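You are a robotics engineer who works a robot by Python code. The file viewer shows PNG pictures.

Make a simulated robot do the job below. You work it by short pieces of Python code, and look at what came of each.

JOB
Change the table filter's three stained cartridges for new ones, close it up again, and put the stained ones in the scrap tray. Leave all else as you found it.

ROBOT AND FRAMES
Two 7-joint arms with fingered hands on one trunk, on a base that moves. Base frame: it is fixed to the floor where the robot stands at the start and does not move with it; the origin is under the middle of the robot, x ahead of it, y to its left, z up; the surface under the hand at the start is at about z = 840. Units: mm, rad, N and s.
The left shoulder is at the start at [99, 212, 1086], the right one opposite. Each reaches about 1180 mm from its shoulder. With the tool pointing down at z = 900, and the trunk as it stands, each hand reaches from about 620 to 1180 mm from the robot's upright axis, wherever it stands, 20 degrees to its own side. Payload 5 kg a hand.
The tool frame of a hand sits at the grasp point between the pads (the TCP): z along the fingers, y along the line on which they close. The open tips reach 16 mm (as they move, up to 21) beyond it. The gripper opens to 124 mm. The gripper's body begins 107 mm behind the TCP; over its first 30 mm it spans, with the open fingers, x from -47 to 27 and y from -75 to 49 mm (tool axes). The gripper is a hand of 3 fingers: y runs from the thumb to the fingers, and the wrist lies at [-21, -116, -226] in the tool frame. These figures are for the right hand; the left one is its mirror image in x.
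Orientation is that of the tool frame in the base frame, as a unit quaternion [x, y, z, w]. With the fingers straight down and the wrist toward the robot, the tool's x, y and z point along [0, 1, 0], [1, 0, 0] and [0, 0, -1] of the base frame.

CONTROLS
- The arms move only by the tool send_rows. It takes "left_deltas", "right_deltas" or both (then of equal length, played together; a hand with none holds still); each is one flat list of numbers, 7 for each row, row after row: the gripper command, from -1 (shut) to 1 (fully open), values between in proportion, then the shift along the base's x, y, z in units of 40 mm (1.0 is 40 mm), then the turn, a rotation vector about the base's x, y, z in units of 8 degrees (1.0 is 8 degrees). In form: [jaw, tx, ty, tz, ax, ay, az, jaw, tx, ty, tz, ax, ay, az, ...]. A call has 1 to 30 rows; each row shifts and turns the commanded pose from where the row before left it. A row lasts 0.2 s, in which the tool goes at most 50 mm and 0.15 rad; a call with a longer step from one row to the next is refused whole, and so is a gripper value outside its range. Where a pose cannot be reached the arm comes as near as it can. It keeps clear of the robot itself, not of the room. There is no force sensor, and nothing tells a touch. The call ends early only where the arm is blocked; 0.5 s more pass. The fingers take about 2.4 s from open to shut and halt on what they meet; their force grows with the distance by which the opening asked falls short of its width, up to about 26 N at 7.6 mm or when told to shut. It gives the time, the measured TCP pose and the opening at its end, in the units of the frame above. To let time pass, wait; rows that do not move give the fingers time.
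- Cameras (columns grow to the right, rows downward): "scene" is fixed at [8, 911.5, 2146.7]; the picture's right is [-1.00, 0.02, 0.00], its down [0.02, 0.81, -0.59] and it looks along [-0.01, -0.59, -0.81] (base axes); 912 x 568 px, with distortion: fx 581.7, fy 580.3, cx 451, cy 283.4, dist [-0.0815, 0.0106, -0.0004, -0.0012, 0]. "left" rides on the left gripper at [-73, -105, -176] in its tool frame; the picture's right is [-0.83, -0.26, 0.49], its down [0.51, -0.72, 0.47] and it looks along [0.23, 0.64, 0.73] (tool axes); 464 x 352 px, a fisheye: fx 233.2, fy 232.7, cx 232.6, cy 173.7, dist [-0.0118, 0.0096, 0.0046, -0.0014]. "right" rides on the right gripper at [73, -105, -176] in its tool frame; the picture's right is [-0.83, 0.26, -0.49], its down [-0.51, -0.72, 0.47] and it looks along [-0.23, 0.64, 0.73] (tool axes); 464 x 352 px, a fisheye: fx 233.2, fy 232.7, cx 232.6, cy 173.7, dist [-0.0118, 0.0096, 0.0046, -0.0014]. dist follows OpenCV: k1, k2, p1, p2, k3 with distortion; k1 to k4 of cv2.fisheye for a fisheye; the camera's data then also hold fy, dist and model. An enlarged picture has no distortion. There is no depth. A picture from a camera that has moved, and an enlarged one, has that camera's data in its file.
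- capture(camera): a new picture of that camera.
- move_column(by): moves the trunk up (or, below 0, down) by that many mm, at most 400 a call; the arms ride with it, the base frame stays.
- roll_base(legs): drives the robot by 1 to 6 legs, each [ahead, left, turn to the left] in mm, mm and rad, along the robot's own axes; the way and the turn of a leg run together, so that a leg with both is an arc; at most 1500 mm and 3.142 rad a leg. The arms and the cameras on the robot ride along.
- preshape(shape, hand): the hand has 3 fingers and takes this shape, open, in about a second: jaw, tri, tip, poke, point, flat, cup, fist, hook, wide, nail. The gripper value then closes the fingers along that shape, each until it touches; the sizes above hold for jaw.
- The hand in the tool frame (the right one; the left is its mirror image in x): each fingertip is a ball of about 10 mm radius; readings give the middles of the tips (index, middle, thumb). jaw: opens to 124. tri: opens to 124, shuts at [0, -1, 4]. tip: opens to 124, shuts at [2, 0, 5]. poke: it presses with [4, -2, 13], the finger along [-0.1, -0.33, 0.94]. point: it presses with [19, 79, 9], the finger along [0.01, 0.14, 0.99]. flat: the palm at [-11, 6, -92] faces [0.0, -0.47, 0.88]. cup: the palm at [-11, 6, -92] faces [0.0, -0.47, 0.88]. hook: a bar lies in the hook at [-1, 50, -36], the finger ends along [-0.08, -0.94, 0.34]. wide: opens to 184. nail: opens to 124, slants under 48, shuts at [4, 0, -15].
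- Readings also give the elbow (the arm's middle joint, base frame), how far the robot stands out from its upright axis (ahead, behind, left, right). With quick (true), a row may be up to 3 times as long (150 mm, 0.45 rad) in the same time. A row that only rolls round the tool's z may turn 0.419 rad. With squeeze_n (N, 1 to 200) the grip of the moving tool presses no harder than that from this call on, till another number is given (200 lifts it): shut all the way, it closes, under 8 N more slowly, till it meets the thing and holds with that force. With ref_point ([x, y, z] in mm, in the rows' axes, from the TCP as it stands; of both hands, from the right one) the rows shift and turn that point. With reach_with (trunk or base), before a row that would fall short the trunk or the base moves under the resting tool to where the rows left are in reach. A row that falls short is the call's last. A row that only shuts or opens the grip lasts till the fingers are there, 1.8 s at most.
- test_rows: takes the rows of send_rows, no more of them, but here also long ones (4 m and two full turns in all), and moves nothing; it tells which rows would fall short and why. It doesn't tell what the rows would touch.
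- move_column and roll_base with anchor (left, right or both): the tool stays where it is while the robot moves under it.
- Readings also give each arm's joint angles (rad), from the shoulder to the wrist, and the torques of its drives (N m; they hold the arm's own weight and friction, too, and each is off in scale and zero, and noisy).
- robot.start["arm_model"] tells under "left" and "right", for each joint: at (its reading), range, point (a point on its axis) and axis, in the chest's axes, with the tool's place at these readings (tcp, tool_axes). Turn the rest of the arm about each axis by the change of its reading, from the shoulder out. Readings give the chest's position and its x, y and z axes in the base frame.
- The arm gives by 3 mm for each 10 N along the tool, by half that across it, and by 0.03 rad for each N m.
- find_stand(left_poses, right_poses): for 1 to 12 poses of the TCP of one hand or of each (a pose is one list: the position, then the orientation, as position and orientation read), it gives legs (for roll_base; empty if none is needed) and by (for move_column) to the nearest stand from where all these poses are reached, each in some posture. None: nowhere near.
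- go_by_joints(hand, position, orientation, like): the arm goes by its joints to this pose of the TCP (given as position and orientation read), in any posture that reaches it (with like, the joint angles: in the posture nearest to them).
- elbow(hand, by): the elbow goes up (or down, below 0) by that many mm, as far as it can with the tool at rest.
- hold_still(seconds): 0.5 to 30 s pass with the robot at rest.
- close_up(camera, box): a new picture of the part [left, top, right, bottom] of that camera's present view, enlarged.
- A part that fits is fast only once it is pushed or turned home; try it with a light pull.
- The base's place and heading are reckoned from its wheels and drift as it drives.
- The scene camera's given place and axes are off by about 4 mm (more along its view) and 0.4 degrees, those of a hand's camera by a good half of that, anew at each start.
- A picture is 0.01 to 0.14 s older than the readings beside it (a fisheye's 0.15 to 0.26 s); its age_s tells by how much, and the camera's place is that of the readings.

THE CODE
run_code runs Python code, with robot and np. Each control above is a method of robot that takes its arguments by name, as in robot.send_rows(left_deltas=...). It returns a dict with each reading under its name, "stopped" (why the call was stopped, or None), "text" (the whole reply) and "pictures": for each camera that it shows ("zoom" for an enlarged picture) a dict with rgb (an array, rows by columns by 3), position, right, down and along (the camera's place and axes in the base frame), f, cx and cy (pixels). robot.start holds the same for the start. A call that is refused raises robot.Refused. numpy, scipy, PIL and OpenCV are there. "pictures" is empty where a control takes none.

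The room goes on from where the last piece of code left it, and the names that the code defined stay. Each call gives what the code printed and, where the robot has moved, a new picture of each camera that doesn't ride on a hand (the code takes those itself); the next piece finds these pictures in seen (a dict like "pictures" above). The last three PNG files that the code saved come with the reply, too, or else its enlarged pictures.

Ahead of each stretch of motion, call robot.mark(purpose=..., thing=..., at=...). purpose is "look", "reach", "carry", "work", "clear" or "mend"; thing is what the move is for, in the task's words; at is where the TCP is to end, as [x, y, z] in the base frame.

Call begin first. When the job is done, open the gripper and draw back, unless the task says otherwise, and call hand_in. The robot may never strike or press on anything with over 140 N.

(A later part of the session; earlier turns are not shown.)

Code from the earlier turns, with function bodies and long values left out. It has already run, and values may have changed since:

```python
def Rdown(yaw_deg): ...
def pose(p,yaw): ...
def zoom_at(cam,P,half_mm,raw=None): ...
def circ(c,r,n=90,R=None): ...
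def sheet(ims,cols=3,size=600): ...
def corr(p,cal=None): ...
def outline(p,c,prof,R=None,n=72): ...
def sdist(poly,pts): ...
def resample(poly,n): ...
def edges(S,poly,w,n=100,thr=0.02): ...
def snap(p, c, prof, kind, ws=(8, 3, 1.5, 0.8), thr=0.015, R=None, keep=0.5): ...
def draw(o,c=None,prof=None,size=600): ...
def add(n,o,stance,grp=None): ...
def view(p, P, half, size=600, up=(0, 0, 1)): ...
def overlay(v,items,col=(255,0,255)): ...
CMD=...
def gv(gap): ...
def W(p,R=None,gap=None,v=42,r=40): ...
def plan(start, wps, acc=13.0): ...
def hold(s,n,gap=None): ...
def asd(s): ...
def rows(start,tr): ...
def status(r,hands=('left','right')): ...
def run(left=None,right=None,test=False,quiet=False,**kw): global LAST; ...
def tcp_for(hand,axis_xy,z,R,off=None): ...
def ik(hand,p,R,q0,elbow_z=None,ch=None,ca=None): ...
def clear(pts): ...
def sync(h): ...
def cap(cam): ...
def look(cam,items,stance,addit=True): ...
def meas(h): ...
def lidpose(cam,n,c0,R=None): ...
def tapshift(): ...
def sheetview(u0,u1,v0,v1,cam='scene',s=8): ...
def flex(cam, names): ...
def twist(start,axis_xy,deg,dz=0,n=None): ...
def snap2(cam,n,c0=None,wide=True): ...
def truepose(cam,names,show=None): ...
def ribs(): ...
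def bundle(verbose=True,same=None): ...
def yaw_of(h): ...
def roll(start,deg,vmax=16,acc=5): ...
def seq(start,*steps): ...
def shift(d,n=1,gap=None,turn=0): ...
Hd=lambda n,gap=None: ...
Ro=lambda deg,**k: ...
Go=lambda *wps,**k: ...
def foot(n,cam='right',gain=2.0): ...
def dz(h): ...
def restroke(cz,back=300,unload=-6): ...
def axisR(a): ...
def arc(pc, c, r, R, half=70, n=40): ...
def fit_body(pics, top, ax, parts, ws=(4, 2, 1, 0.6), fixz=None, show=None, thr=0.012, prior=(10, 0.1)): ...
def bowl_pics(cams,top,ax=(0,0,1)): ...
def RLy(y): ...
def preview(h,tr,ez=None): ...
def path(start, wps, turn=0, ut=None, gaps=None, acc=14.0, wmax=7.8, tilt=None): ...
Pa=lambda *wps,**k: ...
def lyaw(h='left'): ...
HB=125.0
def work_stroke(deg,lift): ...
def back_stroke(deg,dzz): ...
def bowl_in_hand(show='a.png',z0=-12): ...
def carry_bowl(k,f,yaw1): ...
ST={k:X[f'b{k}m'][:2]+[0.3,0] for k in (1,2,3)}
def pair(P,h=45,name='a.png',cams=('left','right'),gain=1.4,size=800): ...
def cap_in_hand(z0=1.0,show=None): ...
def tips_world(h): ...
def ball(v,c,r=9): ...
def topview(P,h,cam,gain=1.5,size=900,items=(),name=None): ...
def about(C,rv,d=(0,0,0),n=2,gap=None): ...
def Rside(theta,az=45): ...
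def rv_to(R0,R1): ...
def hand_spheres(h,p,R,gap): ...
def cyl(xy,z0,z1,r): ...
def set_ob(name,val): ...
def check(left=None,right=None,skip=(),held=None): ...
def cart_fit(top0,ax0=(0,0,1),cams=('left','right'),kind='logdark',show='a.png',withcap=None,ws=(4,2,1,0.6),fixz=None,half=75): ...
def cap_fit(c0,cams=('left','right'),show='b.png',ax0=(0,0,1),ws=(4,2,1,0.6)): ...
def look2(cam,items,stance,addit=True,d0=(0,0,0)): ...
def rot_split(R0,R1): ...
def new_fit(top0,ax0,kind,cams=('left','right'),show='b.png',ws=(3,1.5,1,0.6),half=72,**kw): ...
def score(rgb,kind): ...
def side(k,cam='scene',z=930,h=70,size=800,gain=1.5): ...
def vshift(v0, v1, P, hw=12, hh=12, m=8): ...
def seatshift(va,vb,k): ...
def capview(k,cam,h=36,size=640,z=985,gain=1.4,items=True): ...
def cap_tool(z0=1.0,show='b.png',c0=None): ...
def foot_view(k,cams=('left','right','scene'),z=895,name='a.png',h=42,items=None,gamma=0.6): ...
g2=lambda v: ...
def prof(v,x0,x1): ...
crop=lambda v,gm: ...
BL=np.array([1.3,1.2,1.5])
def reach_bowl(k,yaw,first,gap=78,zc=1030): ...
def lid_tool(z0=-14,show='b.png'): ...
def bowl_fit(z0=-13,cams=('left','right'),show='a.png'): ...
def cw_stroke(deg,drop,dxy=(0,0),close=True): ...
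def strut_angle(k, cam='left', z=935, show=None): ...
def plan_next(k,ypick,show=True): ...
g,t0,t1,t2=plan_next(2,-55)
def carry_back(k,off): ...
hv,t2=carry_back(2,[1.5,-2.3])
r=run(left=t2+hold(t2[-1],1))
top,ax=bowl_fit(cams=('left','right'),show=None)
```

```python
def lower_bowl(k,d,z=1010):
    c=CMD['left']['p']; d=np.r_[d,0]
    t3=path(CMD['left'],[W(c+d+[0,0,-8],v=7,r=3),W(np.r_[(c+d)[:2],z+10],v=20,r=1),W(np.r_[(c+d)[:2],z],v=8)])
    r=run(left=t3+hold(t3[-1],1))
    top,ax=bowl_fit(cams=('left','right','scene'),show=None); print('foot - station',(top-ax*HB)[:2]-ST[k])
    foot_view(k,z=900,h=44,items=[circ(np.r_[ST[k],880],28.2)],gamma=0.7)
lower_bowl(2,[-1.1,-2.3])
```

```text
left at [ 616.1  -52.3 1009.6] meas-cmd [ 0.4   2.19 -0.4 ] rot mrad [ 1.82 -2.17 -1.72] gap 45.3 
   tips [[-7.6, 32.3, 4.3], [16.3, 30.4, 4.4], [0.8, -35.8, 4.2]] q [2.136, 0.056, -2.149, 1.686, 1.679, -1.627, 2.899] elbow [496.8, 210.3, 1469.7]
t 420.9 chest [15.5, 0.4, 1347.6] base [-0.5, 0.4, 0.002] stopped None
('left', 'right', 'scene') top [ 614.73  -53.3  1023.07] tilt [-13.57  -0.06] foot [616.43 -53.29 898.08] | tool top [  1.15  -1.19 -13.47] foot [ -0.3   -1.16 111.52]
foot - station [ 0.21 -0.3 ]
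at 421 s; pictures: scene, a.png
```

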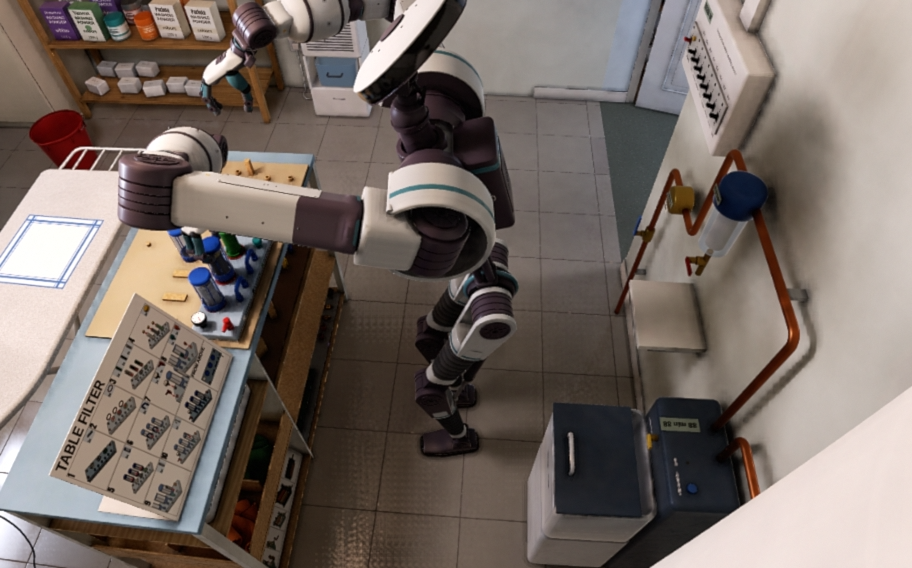

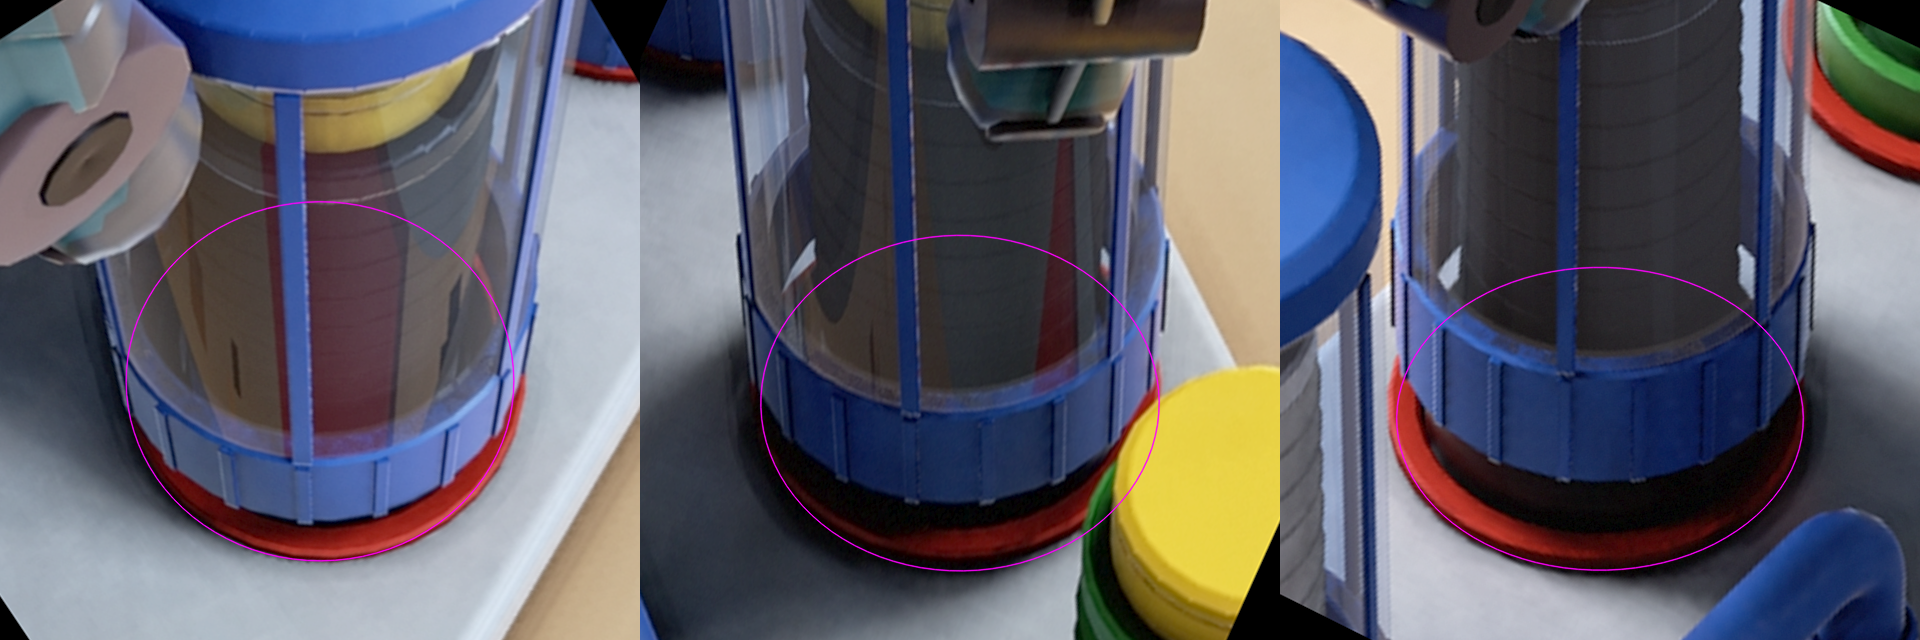

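```python
t4=seq(CMD['left'],shift([0.7,0.5,-1.5],1),shift([0,0,-5.5],3),Hd(1))
r=run(left=t4)
top,ax=bowl_fit(cams=('left','right','scene'),show=None)
foot_view(2,z=900,h=44,gamma=0.7); print(CMD['left']['p'],strut_angle(2)[0])
```

```text
left at [ 618.3  -53.4 1005.2] meas-cmd [1.9  0.59 2.2 ] rot mrad [-0.17 -1.99 -3.71] gap 44.4 
   tips [[-7.6, 32.3, 4.3], [16.3, 30.4, 4.4], [0.5, -35.4, 4.1]] q [2.128, 0.054, -2.152, 1.682, 1.672, -1.623, 2.899] elbow [500.5, 210.1, 1461.2]
t 422.1 chest [15.2, 0.5, 1347.6] base [-0.5, 0.4, 0.002] stopped None
('left', 'right', 'scene') top [ 616.01  -52.68 1018.65] tilt [-2.79 -1.97] foot [616.36 -52.43 893.65] | tool top [  2.35   0.31 -13.46] foot [  2.3    0.59 111.54]
[ 616.4   -53.99 1003.  ] [-123.7, -66.7, -8.5]
at 422 s; pictures: scene, a.png
```

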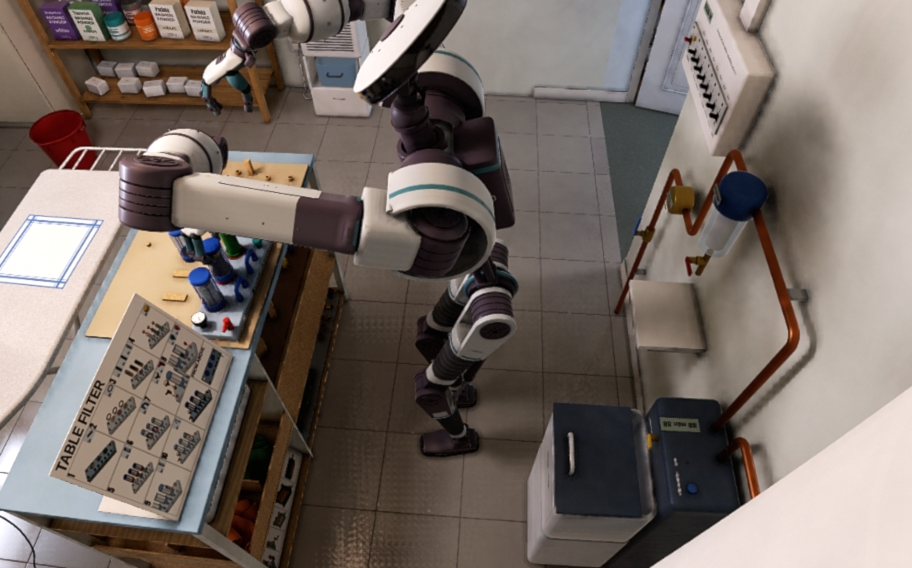

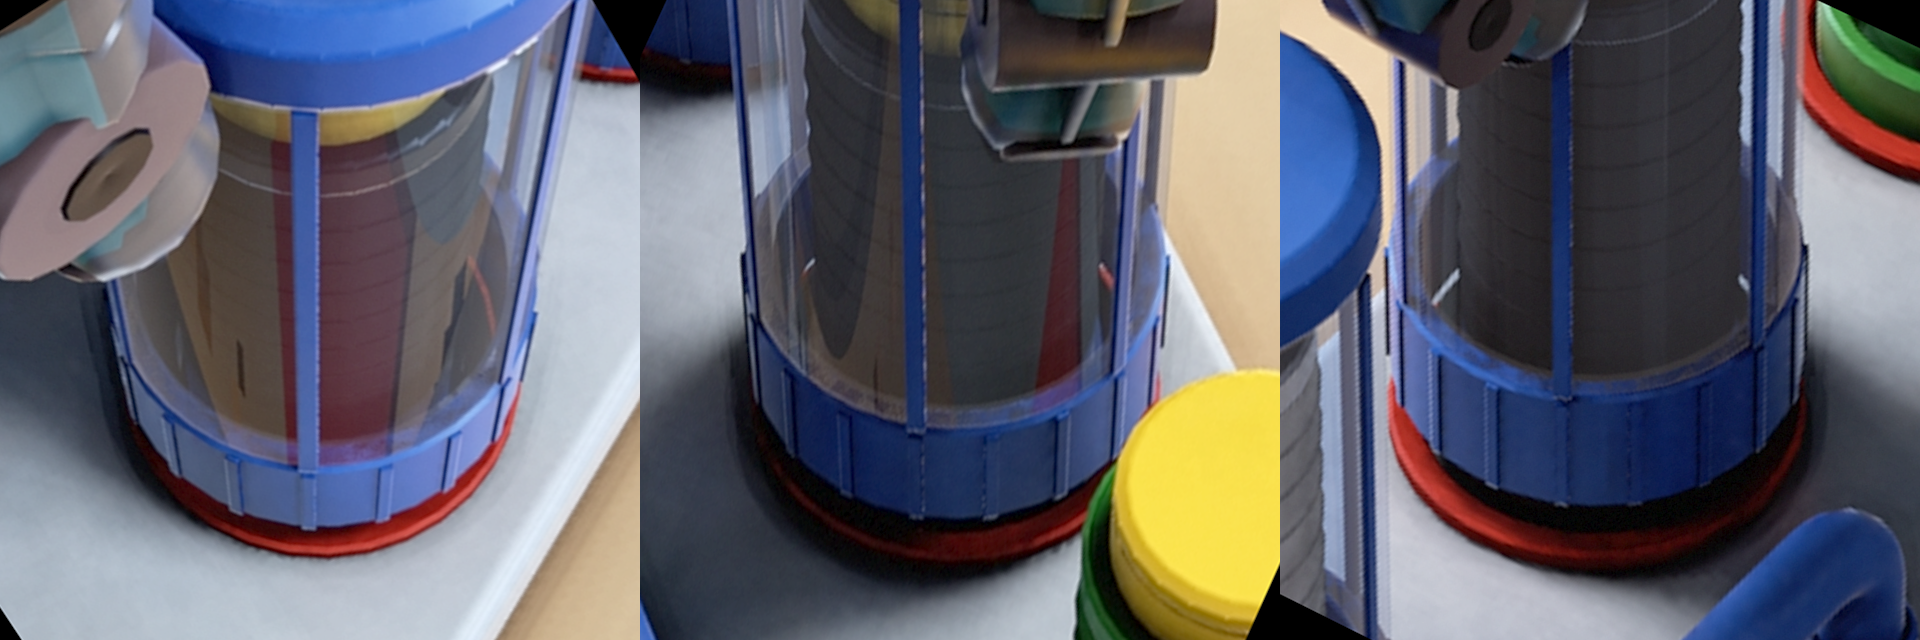

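```python
robot.mark(purpose='work',thing='carbon bowl, screwed on',at=[616,-53,995])
tS=seq(CMD['left'],*cw_stroke(285,2.4,(-1.2,0.8),close=False),Hd(1))
check(left=tS+seq(asd(tS[-1]),*back_stroke(285,-0.5)),skip=('st2',))
r=run(left=tS)
foot_view(2,z=900,h=44,gamma=0.7); print(strut_angle(2)[0]); tapshift();
```

```text
39 rows; close: {('left', 'st1'): (7, 37), ('left', 'st3'): (21, 28), 'hands': (137, 0)}
left at [ 615.4  -52.6 1003.2] meas-cmd [0.2  0.59 2.6 ] rot mrad [-1.54  6.14 -0.08] gap 46.0 
   tips [[-7.6, 32.3, 4.3], [15.2, 30.9, 4.8], [0.3, -35.7, 2.4]] q [1.852, 0.173, -1.843, 1.349, 2.077, -1.803, -2.419] elbow [511.5, 258.0, 1340.3]
t 428.4 chest [16.0, 0.8, 1346.7] base [-0.5, 0.4, 0.002] stopped None
[-50.4, 7.8, 66.6]
{'tap': (-2.11, 3.52, 0.98), 'corner': (7.03, -6.8, 0.44), 'sock': (0.0, 0.0, 1.0), 'sock2': (0.0, 0.0, 1.0)}
at 428 s; pictures: scene, a.png
```

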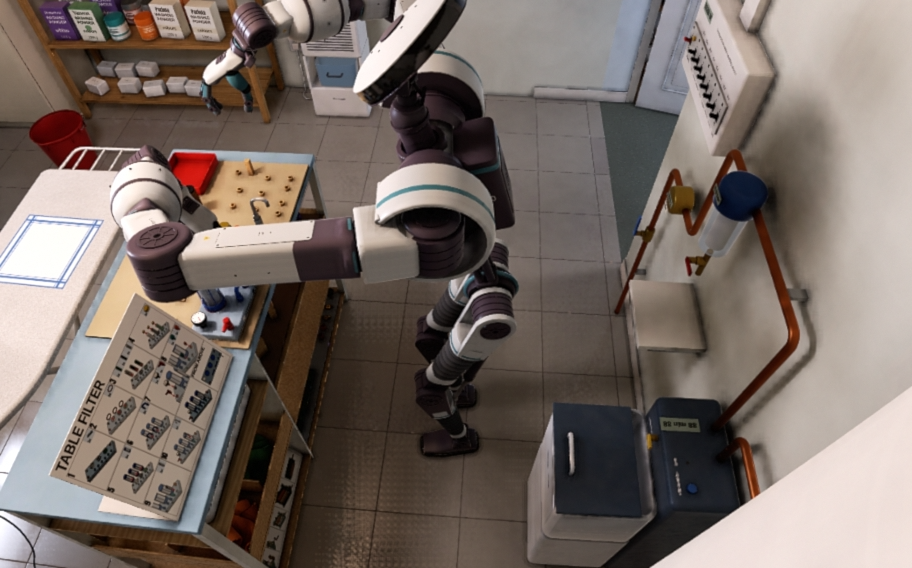

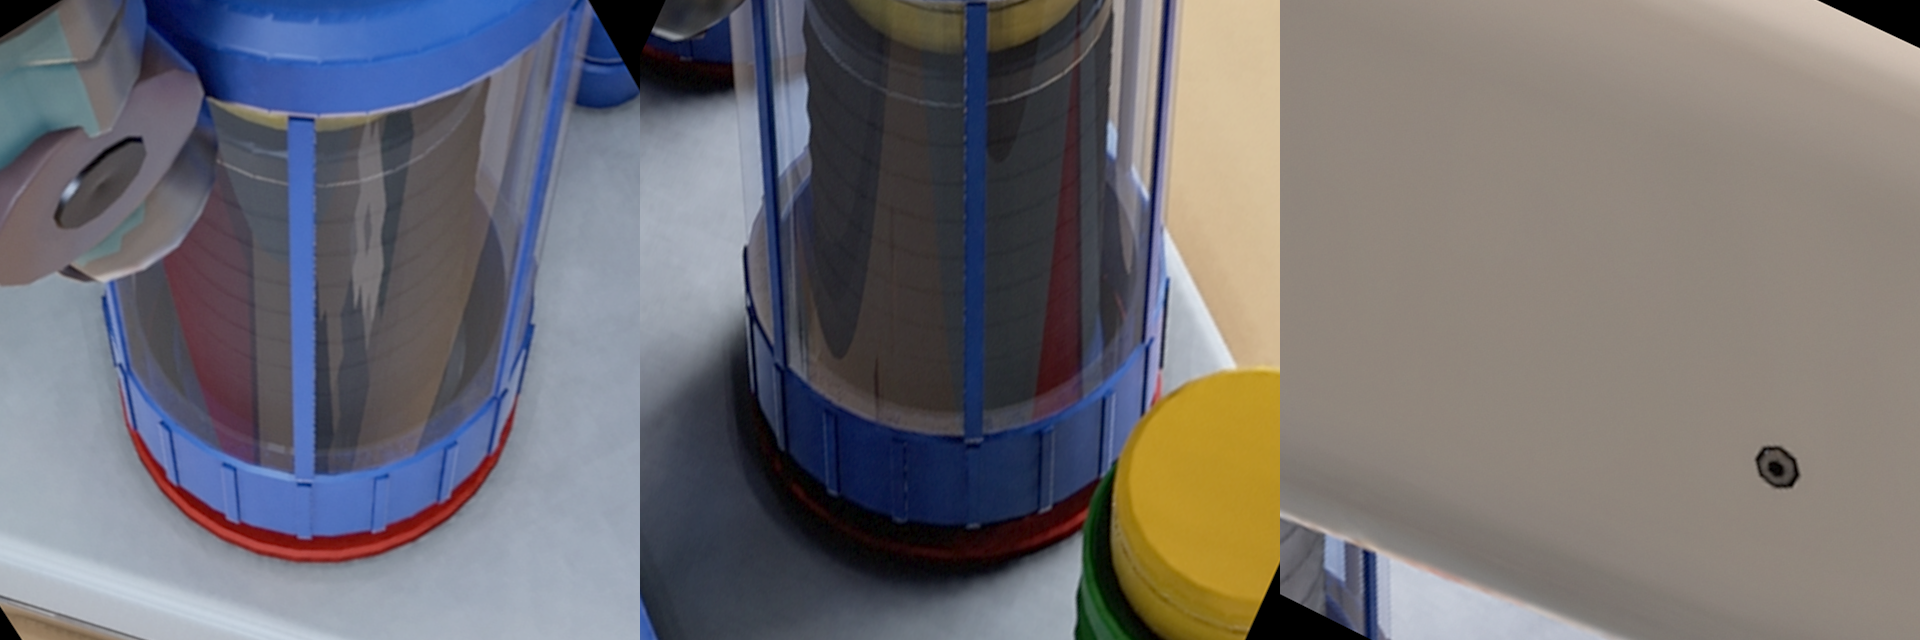

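```python
def finish_bowl(k,first_drop=-1.0):
    for i in range(2):
        r=run(left=seq(CMD['left'],*back_stroke(285,first_drop if i==0 else -1.1)),quiet=True)
        r=run(left=seq(CMD['left'],*cw_stroke(285,1.4)),quiet=True); print('stroke',i+2,'dz',round(dz('left'),1),r['left_finger_gap'])
    r=run(left=seq(CMD['left'],*back_stroke(285,-1.1)),quiet=True)
    a0,im0=strut_angle(k); print('before',a0)
    r=run(left=seq(CMD['left'],*cw_stroke(245,1.1),Hd(1)))
    a1,im1=strut_angle(k); print('after 245',a1)
    return im1
im1=finish_bowl(2)
r=run(left=seq(CMD['left'],Ro(-40,vmax=8,acc=4),Hd(1)))
a2,im2=strut_angle(2); print('after 40 more',a2, lyaw())
sheet([im1,im2],2,800).save('b.png')
foot_view(2,cams=('left','right'),z=900,h=44,gamma=0.7); cap('scene'); tapshift();
```

```text
stroke 2 dz 1.2 45.4
stroke 3 dz 1.9 45.5
before [-108.9, -75.7, -26.2]
left at [616.3 -52.2 994.8] meas-cmd [1.1  0.99 1.3 ] rot mrad [-4.39  0.85  2.  ] gap 46.2 
   tips [[-7.9, 33.5, 5.3], [15.9, 31.3, 5.3], [0.0, -36.6, 4.4]] q [1.836, 0.298, -1.833, 1.389, 2.251, -1.492, -1.908] elbow [502.4, 318.1, 1329.4]
t 464.5 chest [16.6, 0.2, 1346.1] base [-0.5, 0.4, 0.002] stopped None
after 245 [48.5, 105.7]
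left at [616.6 -49.9 995.3] meas-cmd [1.4  3.29 1.8 ] rot mrad [ 2.91  6.6  13.26] gap 45.5 
   tips [[-9.4, 32.0, 4.7], [17.4, 30.5, 4.8], [-5.4, -35.2, 3.8]] q [1.864, 0.168, -1.874, 1.346, 2.094, -1.778, -2.423] elbow [512.7, 255.6, 1340.5]
t 466.3 chest [15.6, 0.1, 1346.3] base [-0.4, 0.5, 0.002] stopped None
after 40 more [-27.3, 29.7] -205.00000000000003
{'tap': (-2.11, 3.75, 0.98), 'corner': (6.33, -3.28, 0.36), 'sock': (0.0, 0.0, 1.0), 'sock2': (0.0, 0.23, 0.99)}
at 466 s; pictures: scene, b.png, a.png
```

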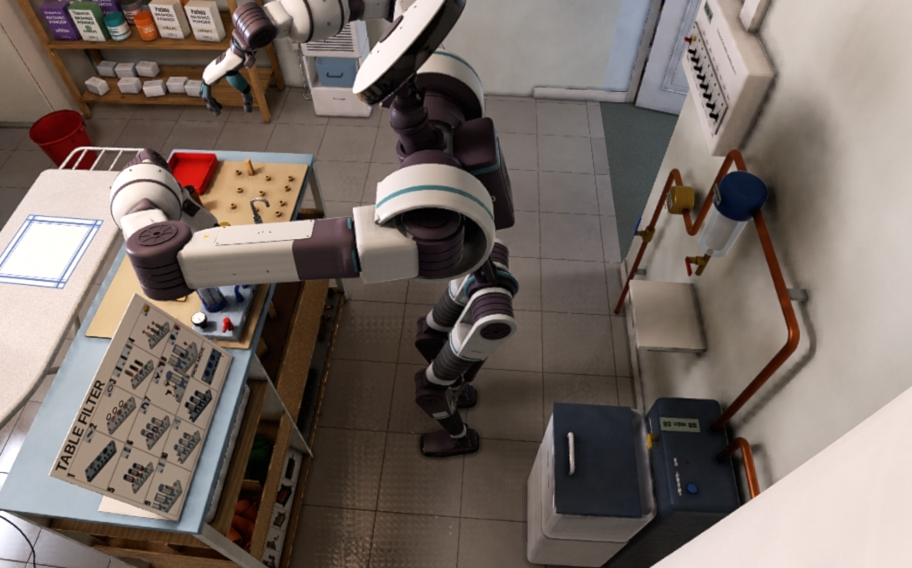

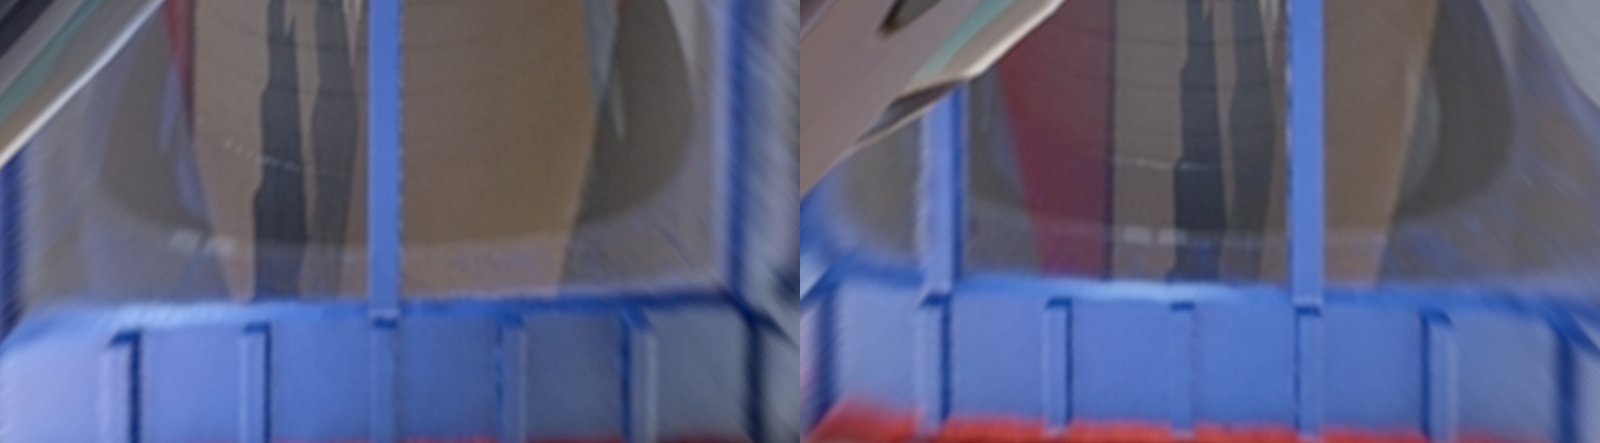

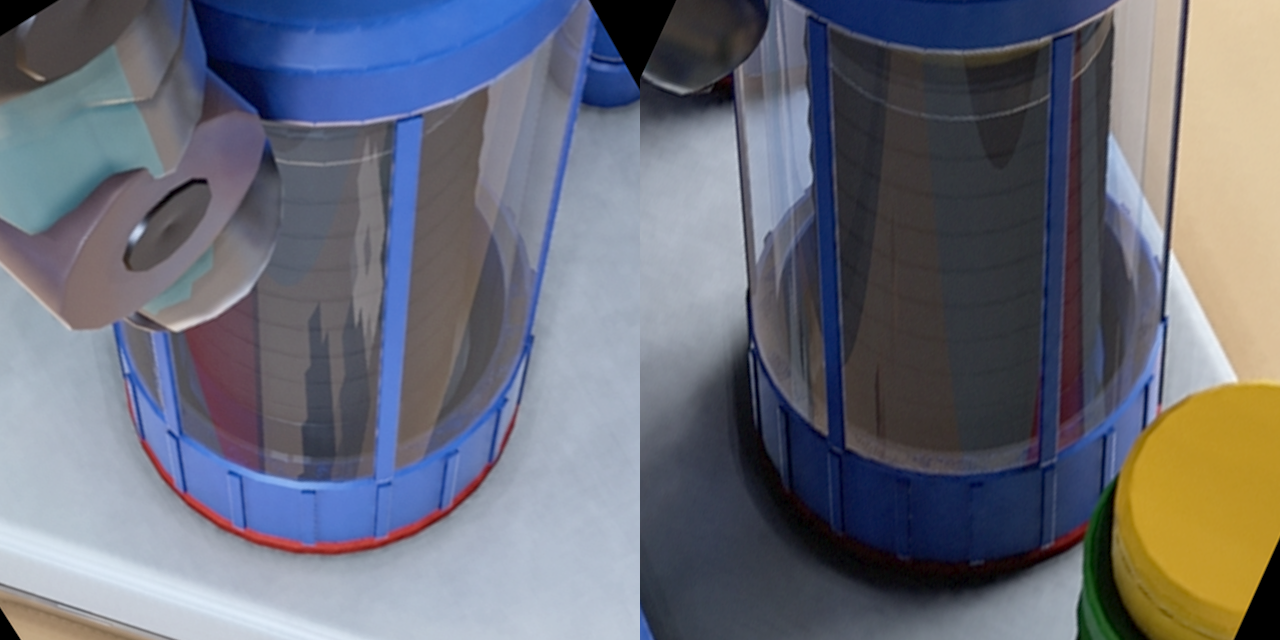

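```python
set_ob('st2',cyl(ST[2],879,1010,28.3))
g,t0,t1,t2=plan_next(3,-55,show=False)
tRw=path(CMD['right'],[W([640,-475,1160],v=14)])
check(left=t1,right=tRw); preview('left',t0+t1)
check(left=t2,right=hold(tRw[-1],1),held={'left':(-14,111,28.3)},skip=('bowl3',)); preview('left',t0+t1+t2)
run(left=t0+t1+t2,right=hold(CMD['right'],3)+tRw,test=True);
```

```text
24 rows; close: {('left', 'st2'): (3, 0), ('left', 'bowl3'): (9, 22), ('left', 'old3'): (22, 23), ('left', 'st1'): (41, 0), 'hands': (208, 0)}
forearm to sheet, least 213.0 end q [ 2.23 -0.01 -2.56  1.48  2.38 -0.1  -0.09] elbow [ 489.  187. 1495.]
22 rows; close: {('left load', 'st3'): (16, 21), ('left', 'old3'): (23, 0), ('left load', 'st2'): (35, 21), 'hands': (61, 21)}
forearm to sheet, least 213.0 end q [ 2.59 -0.32 -2.42  1.56  2.27 -1.36  2.64] elbow [ 382.   37. 1623.]
49 rows: every row is in reach
left fingertips at the last pose, as now bent (base frame): [[624.0, -111.0, 1114.0], [598.0, -108.0, 1114.0], [608.0, -176.0, 1115.0]]
right fingertips at the last pose, as now bent (base frame): [[681.0, -466.0, 1157.0], [681.0, -490.0, 1158.0], [598.0, -475.0, 1159.0]]
at 466 s; pictures: scene
```

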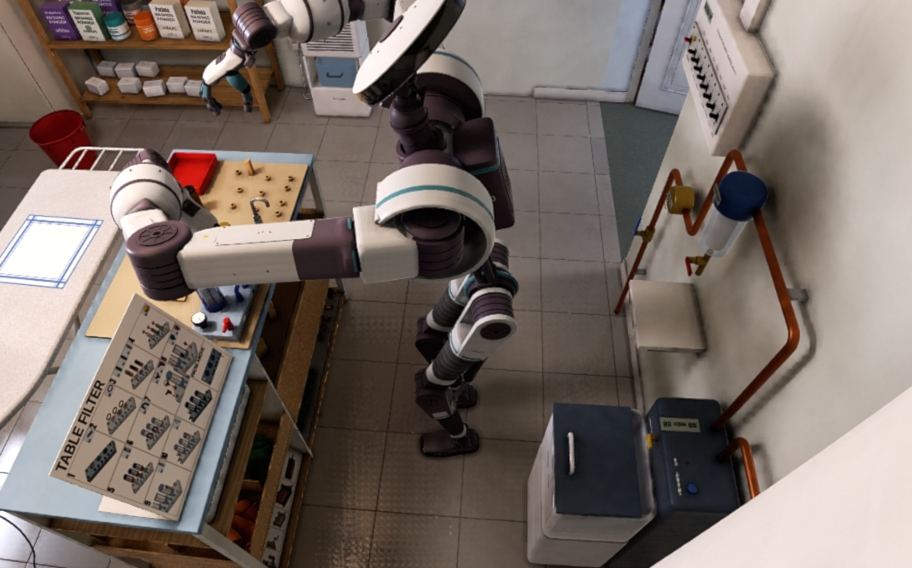

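```python
g,t0,t1,t2=plan_next(3,-20,show=False)
check(left=t1,right=tRw); run(left=t0+t1+t2,right=hold(CMD['right'],3)+tRw,test=True)
robot.mark(purpose='work',thing='carbon bowl, light pull',at=(CMD['left']['p']+[0,0,3]).tolist())
r=run(left=t0[:2],quiet=True); print('dz',dz('left')); foot_view(2,cams=('left','right'),z=900,h=44,gamma=0.7,name='c.png')
robot.mark(purpose='clear',thing='carbon bowl',at=(CMD['left']['p']+[0,0,58]).tolist())
r=run(left=t0[2:],quiet=True); print(r['left_finger_gap'])
robot.mark(purpose='reach',thing='mineral bowl',at=g.tolist())
r=run(left=t1+hold(t1[-1],1),right=tRw)
t,f=bowl_in_hand('a.png',-13)
```

```text
29 rows; close: {('left', 'st2'): (3, 0), ('left', 'bowl3'): (11, 27), ('left', 'old3'): (35, 28), ('left', 'st1'): (41, 0), 'hands': (208, 0)}
50 rows: every row is in reach
left fingertips at the last pose, as now bent (base frame): [[624.0, -111.0, 1114.0], [598.0, -108.0, 1114.0], [608.0, -176.0, 1115.0]]
right fingertips at the last pose, as now bent (base frame): [[681.0, -466.0, 1158.0], [681.0, -490.0, 1159.0], [598.0, -475.0, 1159.0]]
dz -1.0999999999997954
66.5
left at [ 746.7 -160.8  961.5] meas-cmd [0.3  0.76 1.  ] rot mrad [-2.79  0.49  3.65] gap 78.3 
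   tips [[-9.3, 47.8, 4.8], [16.1, 48.2, 5.1], [0.3, -48.4, 3.5]] q [2.112, 0.086, -2.295, 1.566, 1.051, -0.663, 1.553] elbow [499.8, 226.9, 1449.1]
right at [ 639.6 -475.3 1161.4] meas-cmd [-0.4 -0.3  1.4] rot mrad [-1.41 -1.41  4.24] gap 63.0 
   tips [[8.5, 41.2, 4.9], [-14.4, 41.1, 3.1], [0.3, -42.1, 2.3]] q [1.436, 1.44, -1.04, 1.972, -1.895, 1.159, -2.58] elbow [128.2, -684.6, 1323.1]
t 475.1 chest [14.5, -0.3, 1346.2] base [-0.5, 0.4, 0.002] stopped None
bowl top [ 746.89 -157.29  973.67] tilt [1.39 3.1 ] | tool frame top [  3.33  -1.   -12.18] foot [  3.26  -1.1  112.82]
at 475 s; pictures: scene, c.png, a.png
```

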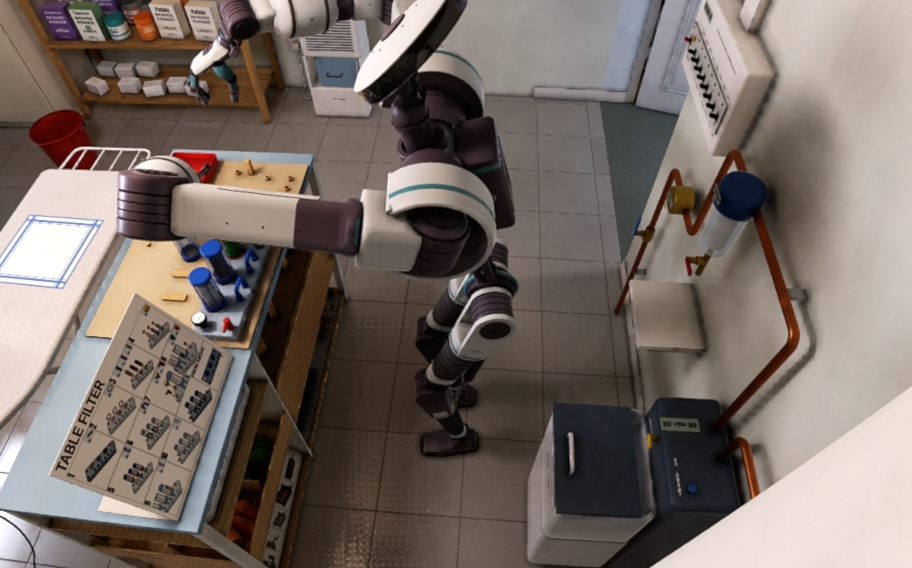

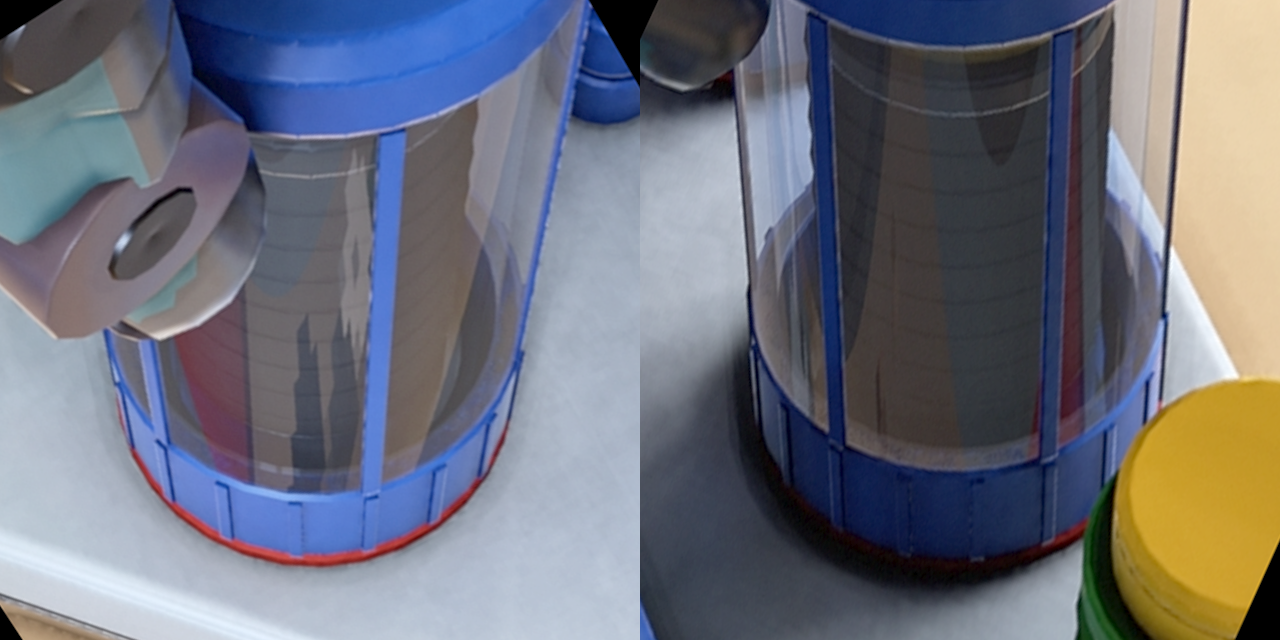

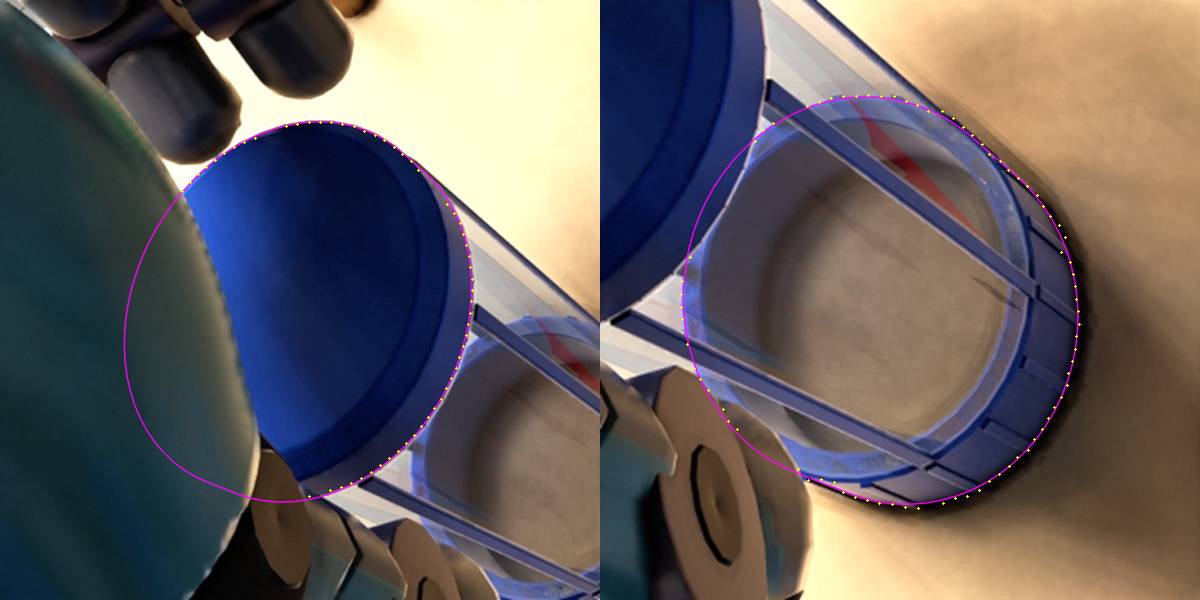

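```python
r=run(left=hold(CMD['left'],1,0),squeeze_n=13,quiet=True); print(r['left_finger_gap'])
t,f=bowl_in_hand(None,-13)
set_ob('bowl3',None)
c=CMD['left']['p']; hv=tcp_for('left',ST[3],1117,Rdown(79),[1.2,-1.2,0])-BL
t2=path(CMD['left'],[W(c+[0,0,15],v=14,r=3),W(c+[-6,0,168],v=36,r=70),W(hv+[0,0,12],r=14),W(hv,v=12)],turn=79-lyaw(),ut=(1.1,3.6))
check(left=t2,held={'left':(-14,111,28.3)})
robot.mark(purpose='carry',thing='mineral bowl',at=[hv[0],hv[1],1004])
r=run(left=t2+hold(t2[-1],1))
top,ax=bowl_fit(cams=('left','right'),show=None); print('foot - station',(top-ax*HB)[:2]-ST[3])
pair(np.r_[ST[3],1000],60,'b.png',gain=1.3)
```

```text
45.9
bowl top [ 746.24 -157.02  977.01] tilt [-2.95  5.1 ] | tool frame top [  3.23  -1.73 -15.83] foot [  3.04  -1.57 109.17]
17 rows; close: {('left load', 'st3'): (14, 16), ('left load', 'st2'): (35, 16), 'hands': (60, 16)}
left at [ 607.6 -142.5 1118.3] meas-cmd [0.1 0.3 2.8] rot mrad [ 1.61 -4.17 -4.37] gap 45.2 
   tips [[-9.6, 31.4, 5.1], [16.4, 30.4, 4.5], [1.1, -37.4, 4.0]] q [2.159, -0.033, -1.929, 1.562, 1.737, -1.85, 2.859] elbow [491.4, 164.2, 1481.3]
t 481.3 chest [14.8, -0.4, 1345.7] base [-0.5, 0.4, 0.002] stopped None
('left', 'right') top [ 603.9  -141.37 1130.47] tilt [-9.61  5.7 ] foot [ 605.11 -142.08 1005.48] | tool top [  3.8    0.42 -12.18] foot [  2.95  -0.35 112.81]
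foot - station [-2.29  0.46]
at 481 s; pictures: scene, b.png
```

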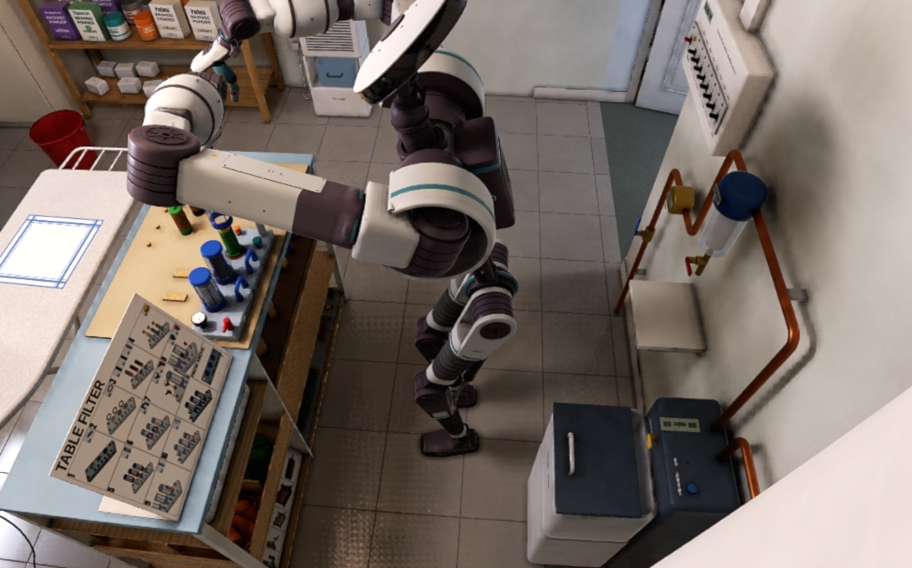

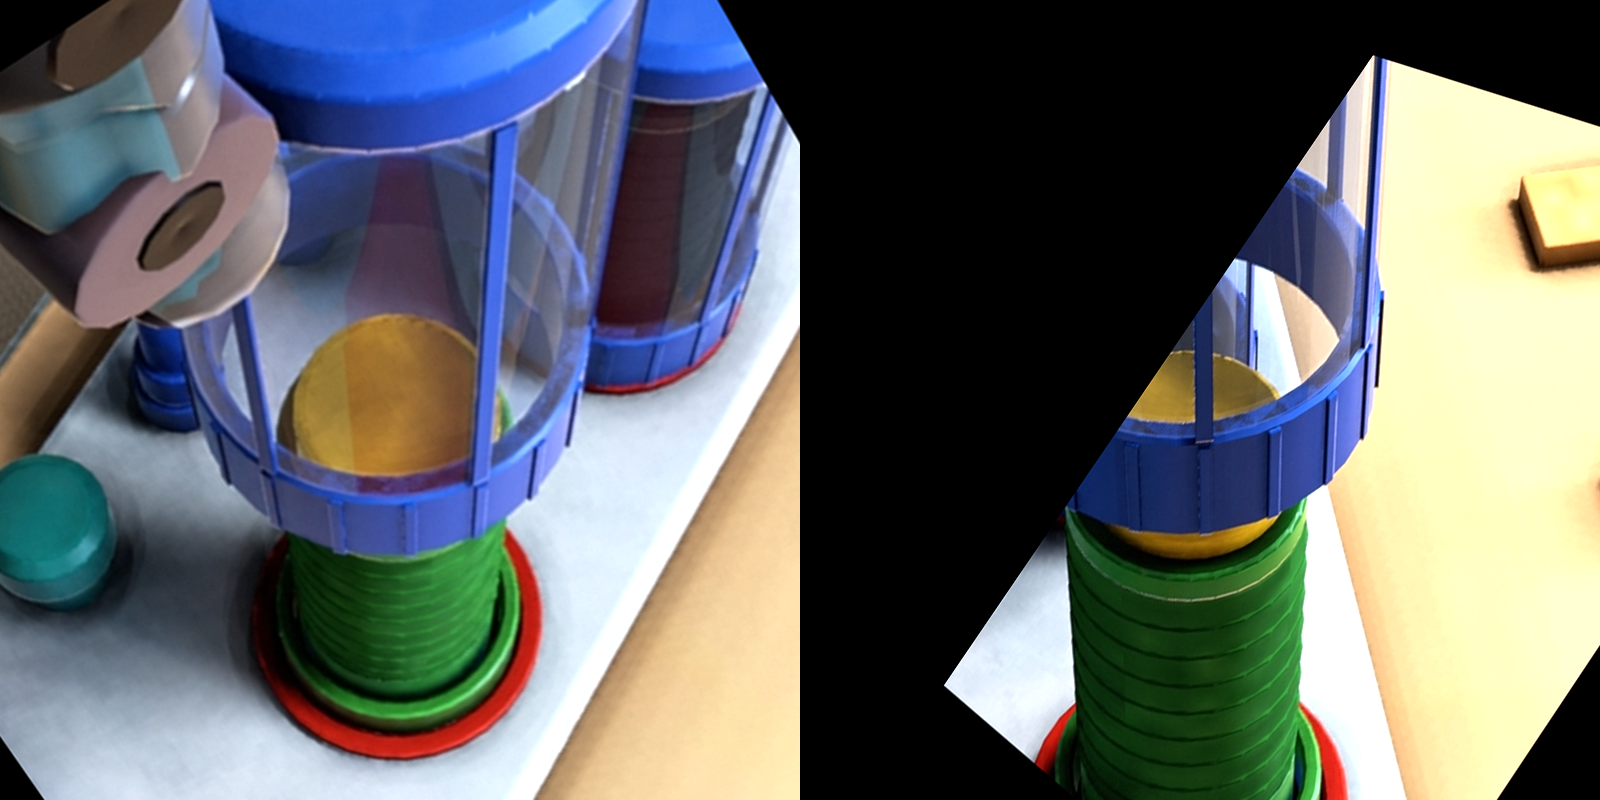

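```python
lower_bowl(3,[1.0,0.9],z=1008.5)
```

```text
left at [ 610.2 -141.  1010.2] meas-cmd [1.7 0.9 1.7] rot mrad [ 1.61 -4.17 -4.37] gap 45.1 
   tips [[-9.6, 31.4, 5.1], [16.4, 30.4, 4.5], [-0.1, -37.5, 4.2]] q [1.943, -0.031, -1.92, 1.532, 1.546, -1.857, 2.904] elbow [510.0, 163.3, 1382.4]
t 483.6 chest [15.7, -0.4, 1348.1] base [-0.5, 0.4, 0.002] stopped None
('left', 'right', 'scene') top [ 605.99 -141.58 1025.14] tilt [-3.34 -3.65] foot [ 606.41 -141.12  900.14] | tool top [  3.96  -1.36 -14.96] foot [  4.11  -1.12 110.04]
foot - station [-0.99  1.42]
at 484 s; pictures: scene, a.png
```

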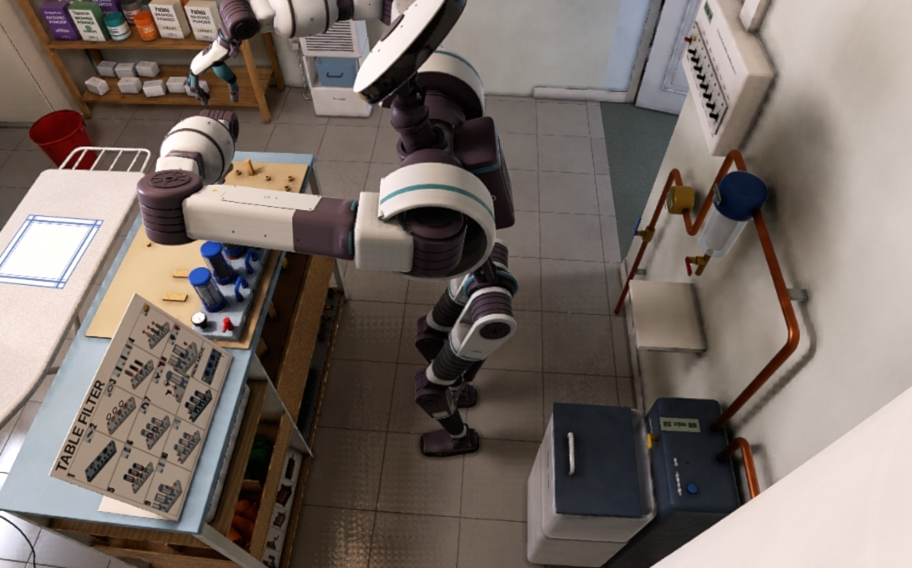

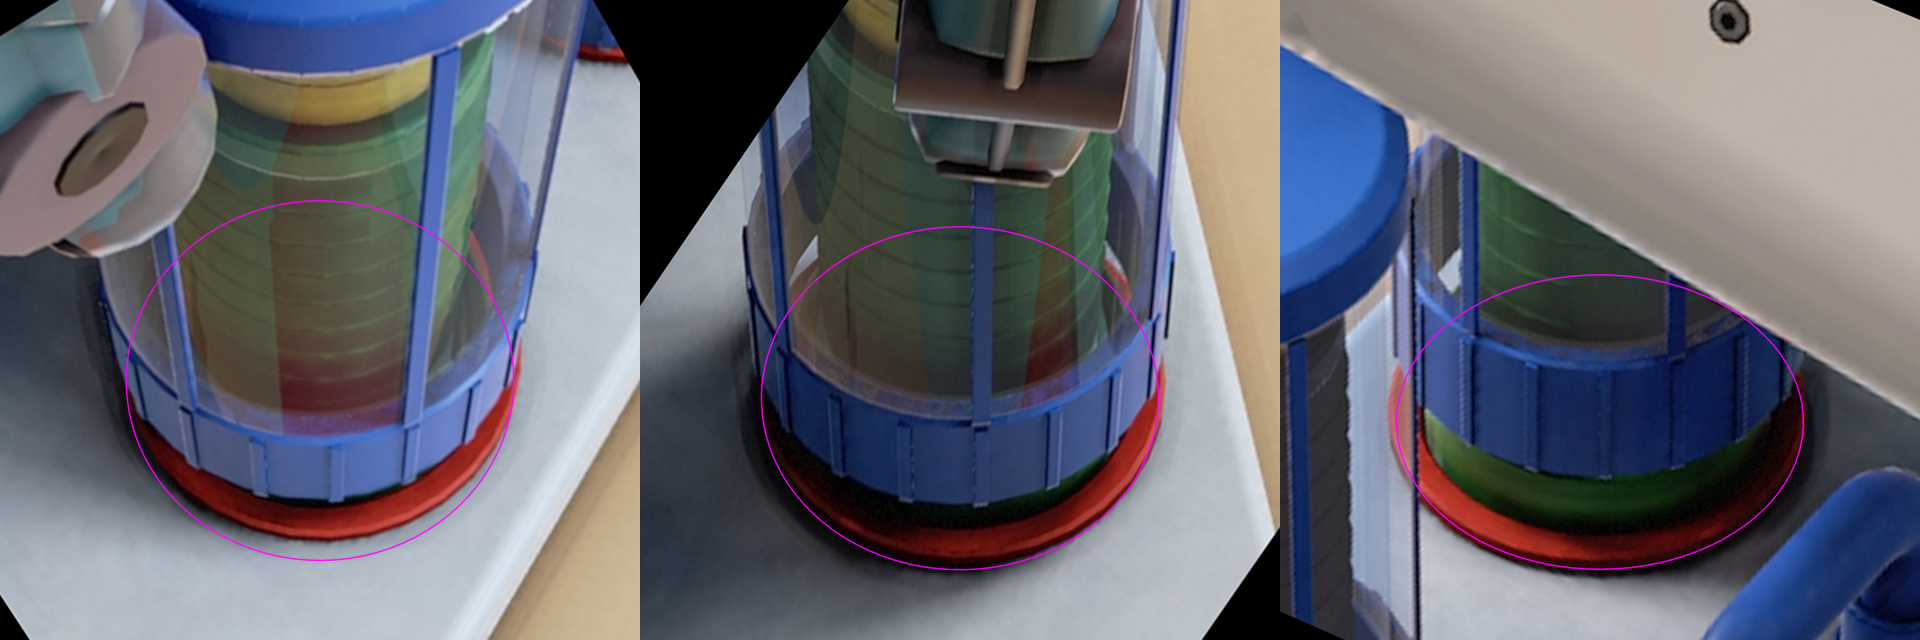

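```python
t4=seq(CMD['left'],shift([0.5,0.3,-1.5],1),shift([0,0,-6],3),Hd(1))
r=run(left=t4)
top,ax=bowl_fit(cams=('left','right','scene'),show=None)
foot_view(3,z=900,h=44,gamma=0.7); print(CMD['left']['p'],strut_angle(3)[0])
```

```text
left at [ 610.8 -140.5 1004.4] meas-cmd [1.8 1.1 3.4] rot mrad [-0.38 -3.98 -4.37] gap 45.2 
   tips [[-9.6, 31.4, 5.1], [15.3, 30.7, 4.8], [-0.1, -37.5, 4.2]] q [1.934, -0.03, -1.923, 1.531, 1.538, -1.852, 2.906] elbow [509.3, 163.7, 1378.9]
t 484.6 chest [14.1, 0.4, 1347.3] base [-0.5, 0.4, 0.002] stopped None
('left', 'right', 'scene') top [ 606.39 -141.73 1018.46] tilt [-4.49  3.21] foot [ 606.95 -142.13  893.46] | tool top [  4.03  -2.06 -14.08] foot [  3.9   -2.4  110.92]
[ 609.  -141.6 1001. ] [-98.4, -41.7]
at 485 s; pictures: scene, a.png
```

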